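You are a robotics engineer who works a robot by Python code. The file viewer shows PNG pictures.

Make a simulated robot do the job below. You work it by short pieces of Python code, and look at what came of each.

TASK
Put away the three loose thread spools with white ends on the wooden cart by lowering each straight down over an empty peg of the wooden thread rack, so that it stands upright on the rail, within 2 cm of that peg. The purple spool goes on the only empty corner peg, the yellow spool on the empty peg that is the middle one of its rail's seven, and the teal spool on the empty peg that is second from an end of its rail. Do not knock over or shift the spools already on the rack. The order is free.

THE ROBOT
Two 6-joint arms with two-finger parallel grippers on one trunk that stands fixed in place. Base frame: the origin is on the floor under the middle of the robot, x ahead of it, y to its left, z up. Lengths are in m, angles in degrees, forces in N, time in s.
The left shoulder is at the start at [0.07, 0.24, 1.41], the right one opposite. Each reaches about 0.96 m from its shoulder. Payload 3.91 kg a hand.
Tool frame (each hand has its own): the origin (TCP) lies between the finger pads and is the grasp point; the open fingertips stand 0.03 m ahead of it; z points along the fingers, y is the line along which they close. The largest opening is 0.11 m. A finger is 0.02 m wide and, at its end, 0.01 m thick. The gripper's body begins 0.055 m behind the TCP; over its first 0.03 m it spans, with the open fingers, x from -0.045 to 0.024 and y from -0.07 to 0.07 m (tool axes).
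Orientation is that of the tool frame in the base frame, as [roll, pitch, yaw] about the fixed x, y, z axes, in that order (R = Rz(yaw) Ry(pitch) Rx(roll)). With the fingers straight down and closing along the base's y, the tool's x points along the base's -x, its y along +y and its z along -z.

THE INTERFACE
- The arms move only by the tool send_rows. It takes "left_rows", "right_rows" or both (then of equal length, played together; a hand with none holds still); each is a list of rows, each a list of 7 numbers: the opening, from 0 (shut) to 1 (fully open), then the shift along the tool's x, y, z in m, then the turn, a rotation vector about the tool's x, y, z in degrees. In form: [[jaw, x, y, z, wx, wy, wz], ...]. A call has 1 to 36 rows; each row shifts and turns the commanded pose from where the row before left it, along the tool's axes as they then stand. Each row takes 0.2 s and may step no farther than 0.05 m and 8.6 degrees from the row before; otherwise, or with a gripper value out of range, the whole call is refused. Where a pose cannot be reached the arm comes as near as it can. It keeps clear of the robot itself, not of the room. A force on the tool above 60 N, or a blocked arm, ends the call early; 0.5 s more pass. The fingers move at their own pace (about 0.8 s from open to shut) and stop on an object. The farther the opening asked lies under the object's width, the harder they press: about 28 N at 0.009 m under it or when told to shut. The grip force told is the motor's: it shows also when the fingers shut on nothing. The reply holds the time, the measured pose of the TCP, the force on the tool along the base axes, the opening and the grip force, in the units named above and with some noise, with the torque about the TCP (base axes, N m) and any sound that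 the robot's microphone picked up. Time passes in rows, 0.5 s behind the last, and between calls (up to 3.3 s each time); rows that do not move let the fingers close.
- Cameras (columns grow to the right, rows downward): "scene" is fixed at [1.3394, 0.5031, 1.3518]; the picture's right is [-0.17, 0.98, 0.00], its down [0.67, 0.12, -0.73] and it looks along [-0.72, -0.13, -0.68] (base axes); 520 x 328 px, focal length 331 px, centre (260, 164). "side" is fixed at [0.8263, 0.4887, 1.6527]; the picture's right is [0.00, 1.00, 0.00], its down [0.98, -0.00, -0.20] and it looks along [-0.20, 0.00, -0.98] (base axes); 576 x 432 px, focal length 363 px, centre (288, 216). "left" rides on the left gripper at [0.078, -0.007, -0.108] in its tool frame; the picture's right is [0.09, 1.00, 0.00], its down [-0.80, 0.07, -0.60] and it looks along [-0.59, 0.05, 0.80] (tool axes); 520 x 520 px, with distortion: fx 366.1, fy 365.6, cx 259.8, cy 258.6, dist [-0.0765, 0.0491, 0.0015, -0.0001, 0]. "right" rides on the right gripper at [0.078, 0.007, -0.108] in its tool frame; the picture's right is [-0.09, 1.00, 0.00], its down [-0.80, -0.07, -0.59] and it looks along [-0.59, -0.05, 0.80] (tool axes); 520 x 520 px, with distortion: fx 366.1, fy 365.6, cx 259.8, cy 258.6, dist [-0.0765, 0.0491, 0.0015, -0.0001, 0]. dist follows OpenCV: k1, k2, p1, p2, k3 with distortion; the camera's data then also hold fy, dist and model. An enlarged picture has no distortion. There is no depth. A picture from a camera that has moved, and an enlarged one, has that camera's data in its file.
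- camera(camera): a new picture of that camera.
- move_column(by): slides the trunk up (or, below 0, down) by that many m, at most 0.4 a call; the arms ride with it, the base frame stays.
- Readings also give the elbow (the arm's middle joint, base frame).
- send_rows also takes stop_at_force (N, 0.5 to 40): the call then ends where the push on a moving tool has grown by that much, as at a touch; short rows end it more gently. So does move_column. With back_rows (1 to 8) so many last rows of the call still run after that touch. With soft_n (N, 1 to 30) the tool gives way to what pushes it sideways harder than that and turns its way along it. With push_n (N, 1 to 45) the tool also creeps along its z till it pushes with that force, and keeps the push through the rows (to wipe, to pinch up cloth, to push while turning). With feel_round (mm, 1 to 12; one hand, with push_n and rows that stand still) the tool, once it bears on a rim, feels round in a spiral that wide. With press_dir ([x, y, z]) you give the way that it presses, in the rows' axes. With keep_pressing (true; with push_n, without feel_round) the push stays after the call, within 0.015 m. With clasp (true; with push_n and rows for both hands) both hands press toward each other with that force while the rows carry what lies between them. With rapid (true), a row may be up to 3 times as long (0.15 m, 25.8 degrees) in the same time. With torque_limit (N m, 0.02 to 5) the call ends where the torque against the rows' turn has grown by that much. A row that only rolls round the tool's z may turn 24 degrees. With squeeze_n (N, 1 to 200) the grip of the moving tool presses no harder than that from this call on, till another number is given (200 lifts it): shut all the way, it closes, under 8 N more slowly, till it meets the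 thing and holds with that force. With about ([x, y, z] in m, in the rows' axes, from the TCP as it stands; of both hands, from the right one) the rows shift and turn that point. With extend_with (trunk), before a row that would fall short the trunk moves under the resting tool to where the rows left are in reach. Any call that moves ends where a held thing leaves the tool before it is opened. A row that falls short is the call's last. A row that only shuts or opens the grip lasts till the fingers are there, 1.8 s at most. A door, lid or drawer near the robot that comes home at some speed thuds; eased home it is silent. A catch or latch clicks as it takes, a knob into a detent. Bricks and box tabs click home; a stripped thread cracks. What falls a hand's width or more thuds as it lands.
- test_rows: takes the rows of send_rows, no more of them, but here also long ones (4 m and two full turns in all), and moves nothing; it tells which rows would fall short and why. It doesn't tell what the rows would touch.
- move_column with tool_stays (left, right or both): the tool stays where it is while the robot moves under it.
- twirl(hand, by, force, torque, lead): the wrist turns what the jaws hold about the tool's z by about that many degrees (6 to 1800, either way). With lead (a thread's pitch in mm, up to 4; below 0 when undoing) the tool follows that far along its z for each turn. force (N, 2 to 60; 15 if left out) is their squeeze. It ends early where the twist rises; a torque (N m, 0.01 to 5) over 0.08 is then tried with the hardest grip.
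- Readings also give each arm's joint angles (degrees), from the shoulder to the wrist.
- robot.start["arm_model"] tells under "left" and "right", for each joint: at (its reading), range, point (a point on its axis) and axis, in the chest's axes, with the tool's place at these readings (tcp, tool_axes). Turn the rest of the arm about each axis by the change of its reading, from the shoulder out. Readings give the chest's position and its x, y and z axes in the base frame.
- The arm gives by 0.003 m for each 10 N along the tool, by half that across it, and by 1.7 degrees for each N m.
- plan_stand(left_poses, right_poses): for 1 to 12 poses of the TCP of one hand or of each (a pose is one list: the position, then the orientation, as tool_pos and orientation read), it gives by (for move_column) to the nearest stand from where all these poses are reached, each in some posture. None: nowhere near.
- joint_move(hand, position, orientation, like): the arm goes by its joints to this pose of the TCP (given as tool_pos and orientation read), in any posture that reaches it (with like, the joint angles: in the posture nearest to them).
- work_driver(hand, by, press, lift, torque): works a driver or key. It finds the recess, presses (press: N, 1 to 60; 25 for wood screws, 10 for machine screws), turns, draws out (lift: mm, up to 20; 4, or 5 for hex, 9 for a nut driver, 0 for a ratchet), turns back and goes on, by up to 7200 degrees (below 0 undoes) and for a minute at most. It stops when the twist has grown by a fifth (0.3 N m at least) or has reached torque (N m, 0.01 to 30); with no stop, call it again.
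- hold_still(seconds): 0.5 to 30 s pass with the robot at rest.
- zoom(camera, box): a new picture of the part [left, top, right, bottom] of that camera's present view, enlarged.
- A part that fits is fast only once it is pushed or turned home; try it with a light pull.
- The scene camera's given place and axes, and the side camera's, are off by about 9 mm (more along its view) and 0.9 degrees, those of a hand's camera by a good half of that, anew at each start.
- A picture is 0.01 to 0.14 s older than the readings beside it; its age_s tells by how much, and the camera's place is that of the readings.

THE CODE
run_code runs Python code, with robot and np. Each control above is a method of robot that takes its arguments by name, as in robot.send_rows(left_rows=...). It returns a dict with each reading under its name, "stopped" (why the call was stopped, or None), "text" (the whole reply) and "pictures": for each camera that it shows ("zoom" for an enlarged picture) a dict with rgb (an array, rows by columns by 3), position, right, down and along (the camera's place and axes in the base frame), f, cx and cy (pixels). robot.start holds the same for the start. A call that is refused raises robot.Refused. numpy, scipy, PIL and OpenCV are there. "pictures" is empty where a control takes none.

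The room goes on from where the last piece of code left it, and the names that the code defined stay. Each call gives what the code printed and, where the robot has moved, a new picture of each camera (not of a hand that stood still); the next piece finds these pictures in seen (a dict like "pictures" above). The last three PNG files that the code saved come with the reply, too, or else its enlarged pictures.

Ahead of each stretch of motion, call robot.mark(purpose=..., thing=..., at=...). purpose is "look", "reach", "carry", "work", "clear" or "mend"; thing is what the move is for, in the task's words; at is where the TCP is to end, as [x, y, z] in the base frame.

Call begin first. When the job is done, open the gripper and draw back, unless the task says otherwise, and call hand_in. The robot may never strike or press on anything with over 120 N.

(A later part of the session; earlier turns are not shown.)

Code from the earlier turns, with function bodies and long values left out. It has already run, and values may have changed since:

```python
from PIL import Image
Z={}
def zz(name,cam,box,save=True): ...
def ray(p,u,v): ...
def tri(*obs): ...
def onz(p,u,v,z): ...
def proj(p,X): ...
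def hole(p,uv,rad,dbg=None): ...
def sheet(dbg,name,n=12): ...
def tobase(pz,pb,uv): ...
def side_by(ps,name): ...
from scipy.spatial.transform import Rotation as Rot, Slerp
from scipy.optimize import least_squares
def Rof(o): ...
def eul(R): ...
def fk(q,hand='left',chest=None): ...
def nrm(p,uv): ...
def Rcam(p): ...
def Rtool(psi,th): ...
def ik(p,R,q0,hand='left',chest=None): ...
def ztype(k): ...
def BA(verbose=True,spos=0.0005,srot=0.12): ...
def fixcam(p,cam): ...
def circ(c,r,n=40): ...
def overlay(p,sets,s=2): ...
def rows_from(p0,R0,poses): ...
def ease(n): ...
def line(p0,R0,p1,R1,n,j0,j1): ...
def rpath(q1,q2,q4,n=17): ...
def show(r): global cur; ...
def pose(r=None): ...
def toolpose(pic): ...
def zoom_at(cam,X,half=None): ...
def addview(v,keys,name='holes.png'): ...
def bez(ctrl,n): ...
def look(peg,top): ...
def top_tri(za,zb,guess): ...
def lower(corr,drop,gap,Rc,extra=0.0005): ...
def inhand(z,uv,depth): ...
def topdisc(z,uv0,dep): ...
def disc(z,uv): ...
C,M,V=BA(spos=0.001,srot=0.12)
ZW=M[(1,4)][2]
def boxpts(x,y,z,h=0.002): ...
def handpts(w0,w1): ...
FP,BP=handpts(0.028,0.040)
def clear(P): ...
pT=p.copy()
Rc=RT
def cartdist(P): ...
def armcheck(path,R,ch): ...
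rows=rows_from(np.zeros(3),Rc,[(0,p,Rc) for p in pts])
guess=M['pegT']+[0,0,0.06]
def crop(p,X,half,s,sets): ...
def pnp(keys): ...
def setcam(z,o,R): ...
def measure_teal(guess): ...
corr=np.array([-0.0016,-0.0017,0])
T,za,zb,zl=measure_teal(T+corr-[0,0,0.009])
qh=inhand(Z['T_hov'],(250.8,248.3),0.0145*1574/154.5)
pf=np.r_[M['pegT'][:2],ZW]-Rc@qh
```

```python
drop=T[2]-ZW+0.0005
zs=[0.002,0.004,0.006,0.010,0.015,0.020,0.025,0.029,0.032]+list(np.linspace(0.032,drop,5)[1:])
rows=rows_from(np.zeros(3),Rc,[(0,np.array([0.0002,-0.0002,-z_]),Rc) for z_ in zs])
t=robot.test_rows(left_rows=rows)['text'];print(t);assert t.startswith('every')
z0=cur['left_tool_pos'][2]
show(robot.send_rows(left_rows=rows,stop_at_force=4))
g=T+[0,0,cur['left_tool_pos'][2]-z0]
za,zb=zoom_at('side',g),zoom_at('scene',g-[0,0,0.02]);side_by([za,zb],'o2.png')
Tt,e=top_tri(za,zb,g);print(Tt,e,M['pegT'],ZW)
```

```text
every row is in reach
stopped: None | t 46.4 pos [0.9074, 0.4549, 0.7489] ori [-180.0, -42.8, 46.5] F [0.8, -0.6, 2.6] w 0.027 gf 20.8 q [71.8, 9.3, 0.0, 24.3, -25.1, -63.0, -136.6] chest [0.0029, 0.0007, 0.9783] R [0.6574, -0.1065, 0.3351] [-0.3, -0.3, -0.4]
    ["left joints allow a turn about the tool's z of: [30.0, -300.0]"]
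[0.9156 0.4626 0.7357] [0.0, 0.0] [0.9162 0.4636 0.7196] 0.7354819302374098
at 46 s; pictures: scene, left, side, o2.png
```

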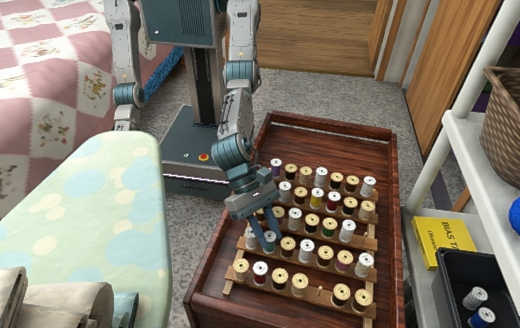

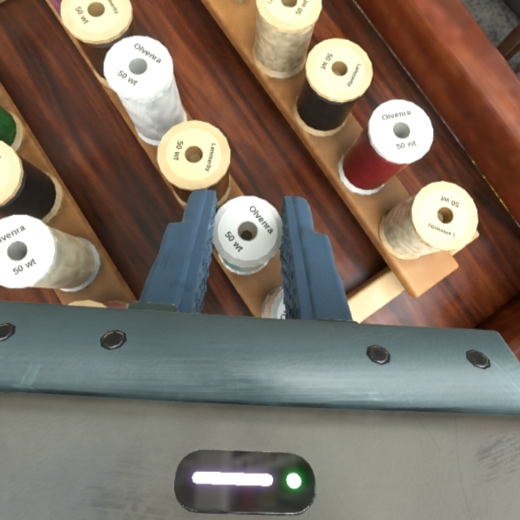

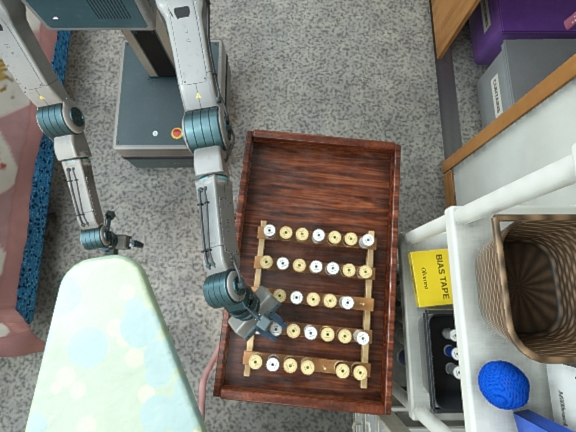

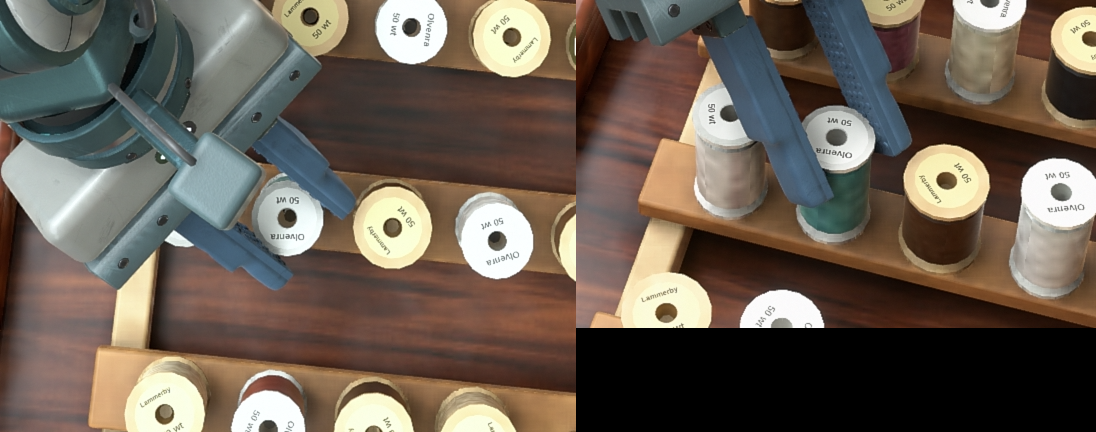

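```python
pts=bez([[0,0,0],[0,0,0.06],[0,0,0.12],[-0.05,-0.02,0.17]],9)
js=[0.37,0.37,0.37,0.5,0.65,0.8,0.95,1,1]
rows=rows_from(np.zeros(3),Rc,[(j,p_,Rc) for j,p_ in zip(js,pts)]);print(pts[:4])
t=robot.test_rows(left_rows=rows)['text'];print(t);assert t.startswith('every')
robot.mark(purpose='clear',thing='teal spool',at=[0.858,0.435,0.918])
show(robot.send_rows(left_rows=[[0.37,0,0,0,0,0,0]]))
assert cur['left_gripper_width']>0.035
show(robot.send_rows(left_rows=rows))
allk={**{k:M[k] for k in M if isinstance(k,tuple)},**{k:np.r_[M[k][:2],ZW] for k in ('pegP','pegY','pegT')}}
for k,X in allk.items():
    out=[]
    for cam in ('side','scene','left'):
        try:
            z=zoom_at(cam,X);f=fixcam(z,cam);rad=0.0038*z['f']/((X-f['position'])@f['along']);h=hole(z,proj(f,X),rad)
            if h and 0.7<h[1]/rad<1.15: out.append((cam,((onz(f,*h[0],X[2])-X)[:2]*1000).round(1).tolist()))
        except Exception: pass
    print(k,out)
side_by([robot.zoom(camera='scene',box=[210,155,390,325])['pictures']['zoom'],robot.zoom(camera='side',box=[230,205,390,395])['pictures']['zoom']],'o1.png')
side_by([zoom_at('scene',M['pegT']),zoom_at('scene',M['pegY'])],'o2.png')
```

```text
[[-0.     -0.      0.0113]
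 [-0.0002 -0.0001  0.0295]
 [-0.0013 -0.0005  0.0526]
 [-0.0043 -0.0017  0.0785]]
every row is in reach
stopped: None | t 48.1 pos [0.9077, 0.4543, 0.7465] ori [-180.0, -42.7, 46.5] F [-1.2, 0.5, -0.1] w 0.041 gf 0.1 q [71.3, 9.3, 0.0, 25.2, -24.9, -63.5, -136.8] chest [0.0052, 0.0003, 0.9787] R [0.6575, -0.1065, 0.3348] [-0.6, -0.9, 0.6]
    ["left joints allow a turn about the tool's z of: [30.0, -300.0]"]
stopped: None | t 51.1 pos [0.8573, 0.4348, 0.9162] ori [179.9, -42.6, 46.3] F [0.0, -0.3, 0.0] w 0.1097 gf 0.1 q [71.7, 9.0, 0.0, 53.1, -22.2, -89.5, -148.3] chest [0.0051, 0.0003, 0.9787] R [0.6576, -0.1065, 0.3348] [-0.1, 0.7, 0.5]
    ["left joints allow a turn about the tool's z of: [20.0, -320.0]"]
(1, 2) [('side', [-0.0, 0.0]), ('scene', [0.0, 0.0])]
(1, 3) [('side', [-0.0, 0.0]), ('scene', [0.0, 0.0])]
(1, 4) [('side', [0.0, 0.0]), ('scene', [0.2, 0.0])]
(1, 5) [('side', [-0.0, 0.0]), ('scene', [0.0, -0.0])]
(1, 6) [('side', [-0.0, 0.0]), ('scene', [0.2, -0.1])]
(1, 7) [('side', [-0.0, -0.0]), ('scene', [-0.0, 0.0])]
(2, 1) [('side', [-0.0, 0.0]), ('scene', [0.1, 0.0])]
(2, 2) [('side', [0.0, 0.0]), ('scene', [0.0, -0.0])]
(2, 3) [('side', [0.0, 0.0]), ('scene', [0.0, 0.0])]
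(2, 5) [('side', [-0.0, 0.0]), ('scene', [-0.0, 0.0]), ('left', [0.3, -0.5])]
(2, 6) [('side', [-0.0, 0.0]), ('scene', [0.0, -0.0]), ('left', [0.3, -0.5])]
(2, 7) [('side', [-0.0, -0.0]), ('scene', [0.1, -0.0])]
(3, 1) [('side', [0.0, -0.0]), ('scene', [0.1, 0.0]), ('left', [0.2, -0.3])]
(3, 2) [('side', [-0.0, 0.0]), ('scene', [-0.0, 0.0]), ('left', [0.2, -0.3])]
(3, 3) [('side', [0.0, 0.0]), ('scene', [-0.0, 0.0]), ('left', [0.2, -0.4])]
(3, 4) [('side', [-0.0, 0.0]), ('scene', [-0.0, 0.0]), ('left', [0.2, -0.4])]
(3, 5) [('side', [-0.0, 0.0]), ('scene', [-0.0, 0.0]), ('left', [0.2, -0.5])]
(3, 6) [('side', [-0.0, -0.0]), ('scene', [0.2, -0.0]), ('left', [0.2, -0.5])]
(4, 1) [('side', [0.0, 0.0]), ('scene', [-0.1, 0.0]), ('left', [0.1, -0.3])]
(4, 3) [('side', [-0.0, -0.0]), ('scene', [-0.0, 0.0]), ('left', [0.1, -0.3])]
(4, 4) [('side', [0.0, 0.0]), ('scene', [-0.0, 0.0]), ('left', [0.1, -0.4])]
(4, 5) [('side', [-0.0, 0.0]), ('scene', [0.0, 0.0]), ('left', [0.1, -0.4])]
(4, 6) [('side', [-0.0, -0.0]), ('scene', [0.0, -0.0]), ('left', [0.1, -0.5])]
(4, 7) [('side', [0.0, 0.1]), ('scene', [0.0, 0.1]), ('left', [0.2, -0.4])]
(5, 1) [('side', [0.0, -0.0]), ('scene', [-0.1, 0.0]), ('left', [0.0, -0.3])]
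(5, 2) [('side', [0.0, -0.0]), ('scene', [-0.0, -0.0]), ('left', [0.0, -0.4])]
(5, 3) [('side', [0.0, -0.0]), ('scene', [-0.0, 0.0]), ('left', [0.1, -0.3])]
(5, 4) [('side', [0.0, -0.0]), ('scene', [-0.0, 0.0]), ('left', [0.1, -0.4])]
(5, 6) [('side', [-0.0, -0.0]), ('scene', [0.0, -0.0]), ('left', [0.1, -0.4])]
(5, 7) [('side', [-0.0, -0.0]), ('scene', [0.0, -0.0])]
pegP [('side', [-0.0, -0.4]), ('scene', [-0.0, -0.4])]
pegY [('side', [-0.2, 0.1]), ('scene', [-0.2, 0.0])]
pegT [('side', [-0.3, -0.6]), ('scene', [-0.3, -0.6]), ('left', [-0.3, -0.9])]
at 51 s; pictures: scene, left, side, o1.png, o2.png
```

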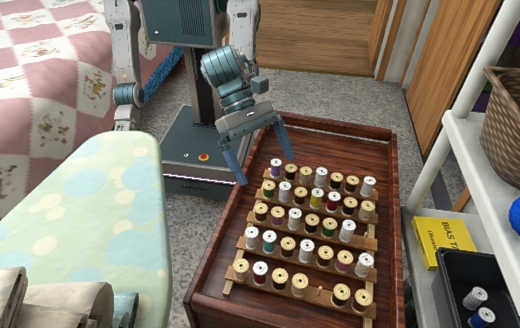

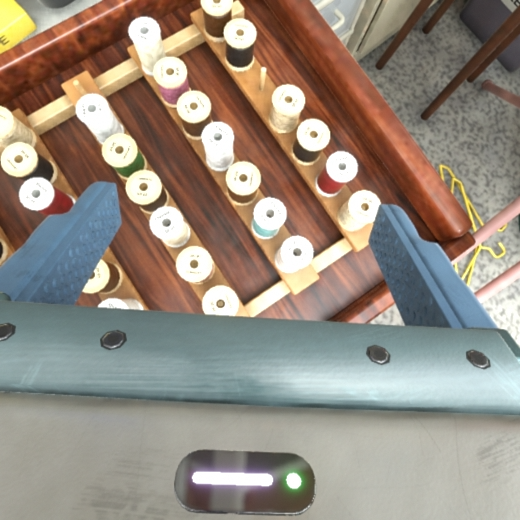

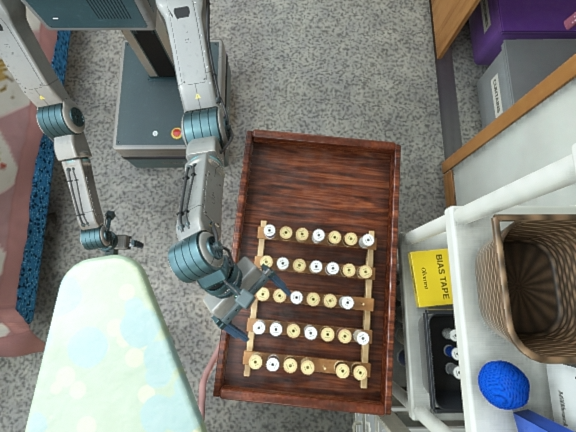

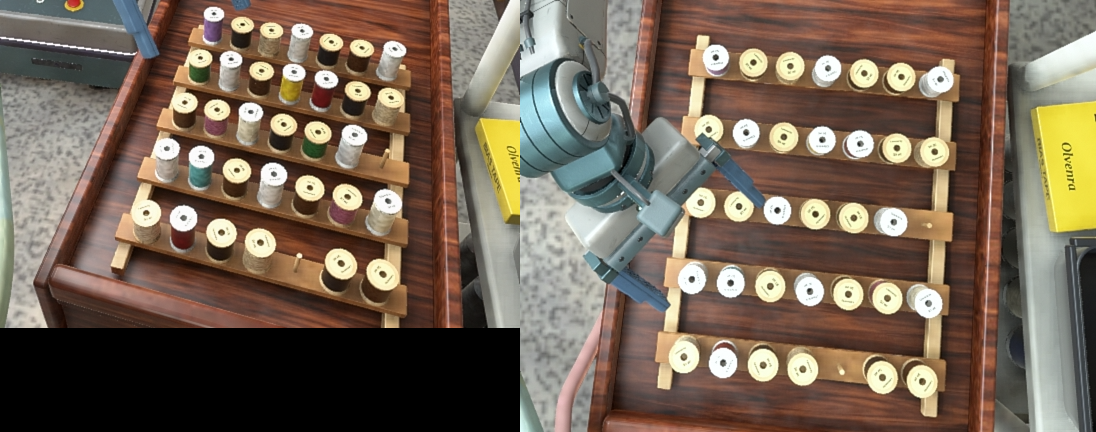

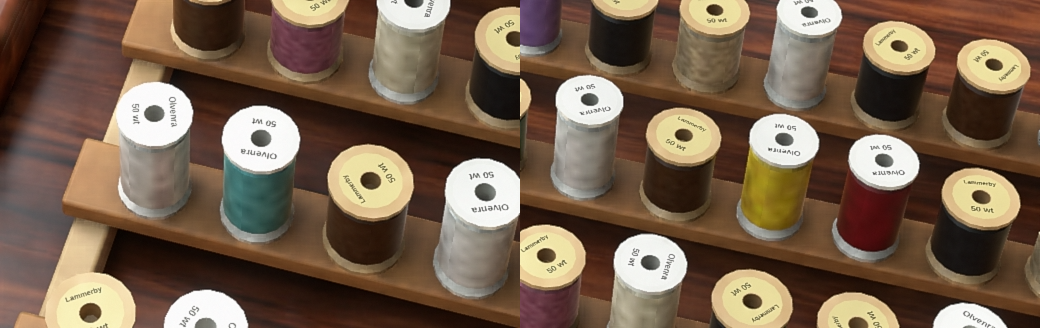

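Request:
hand_in()

```text
Handed in.
```

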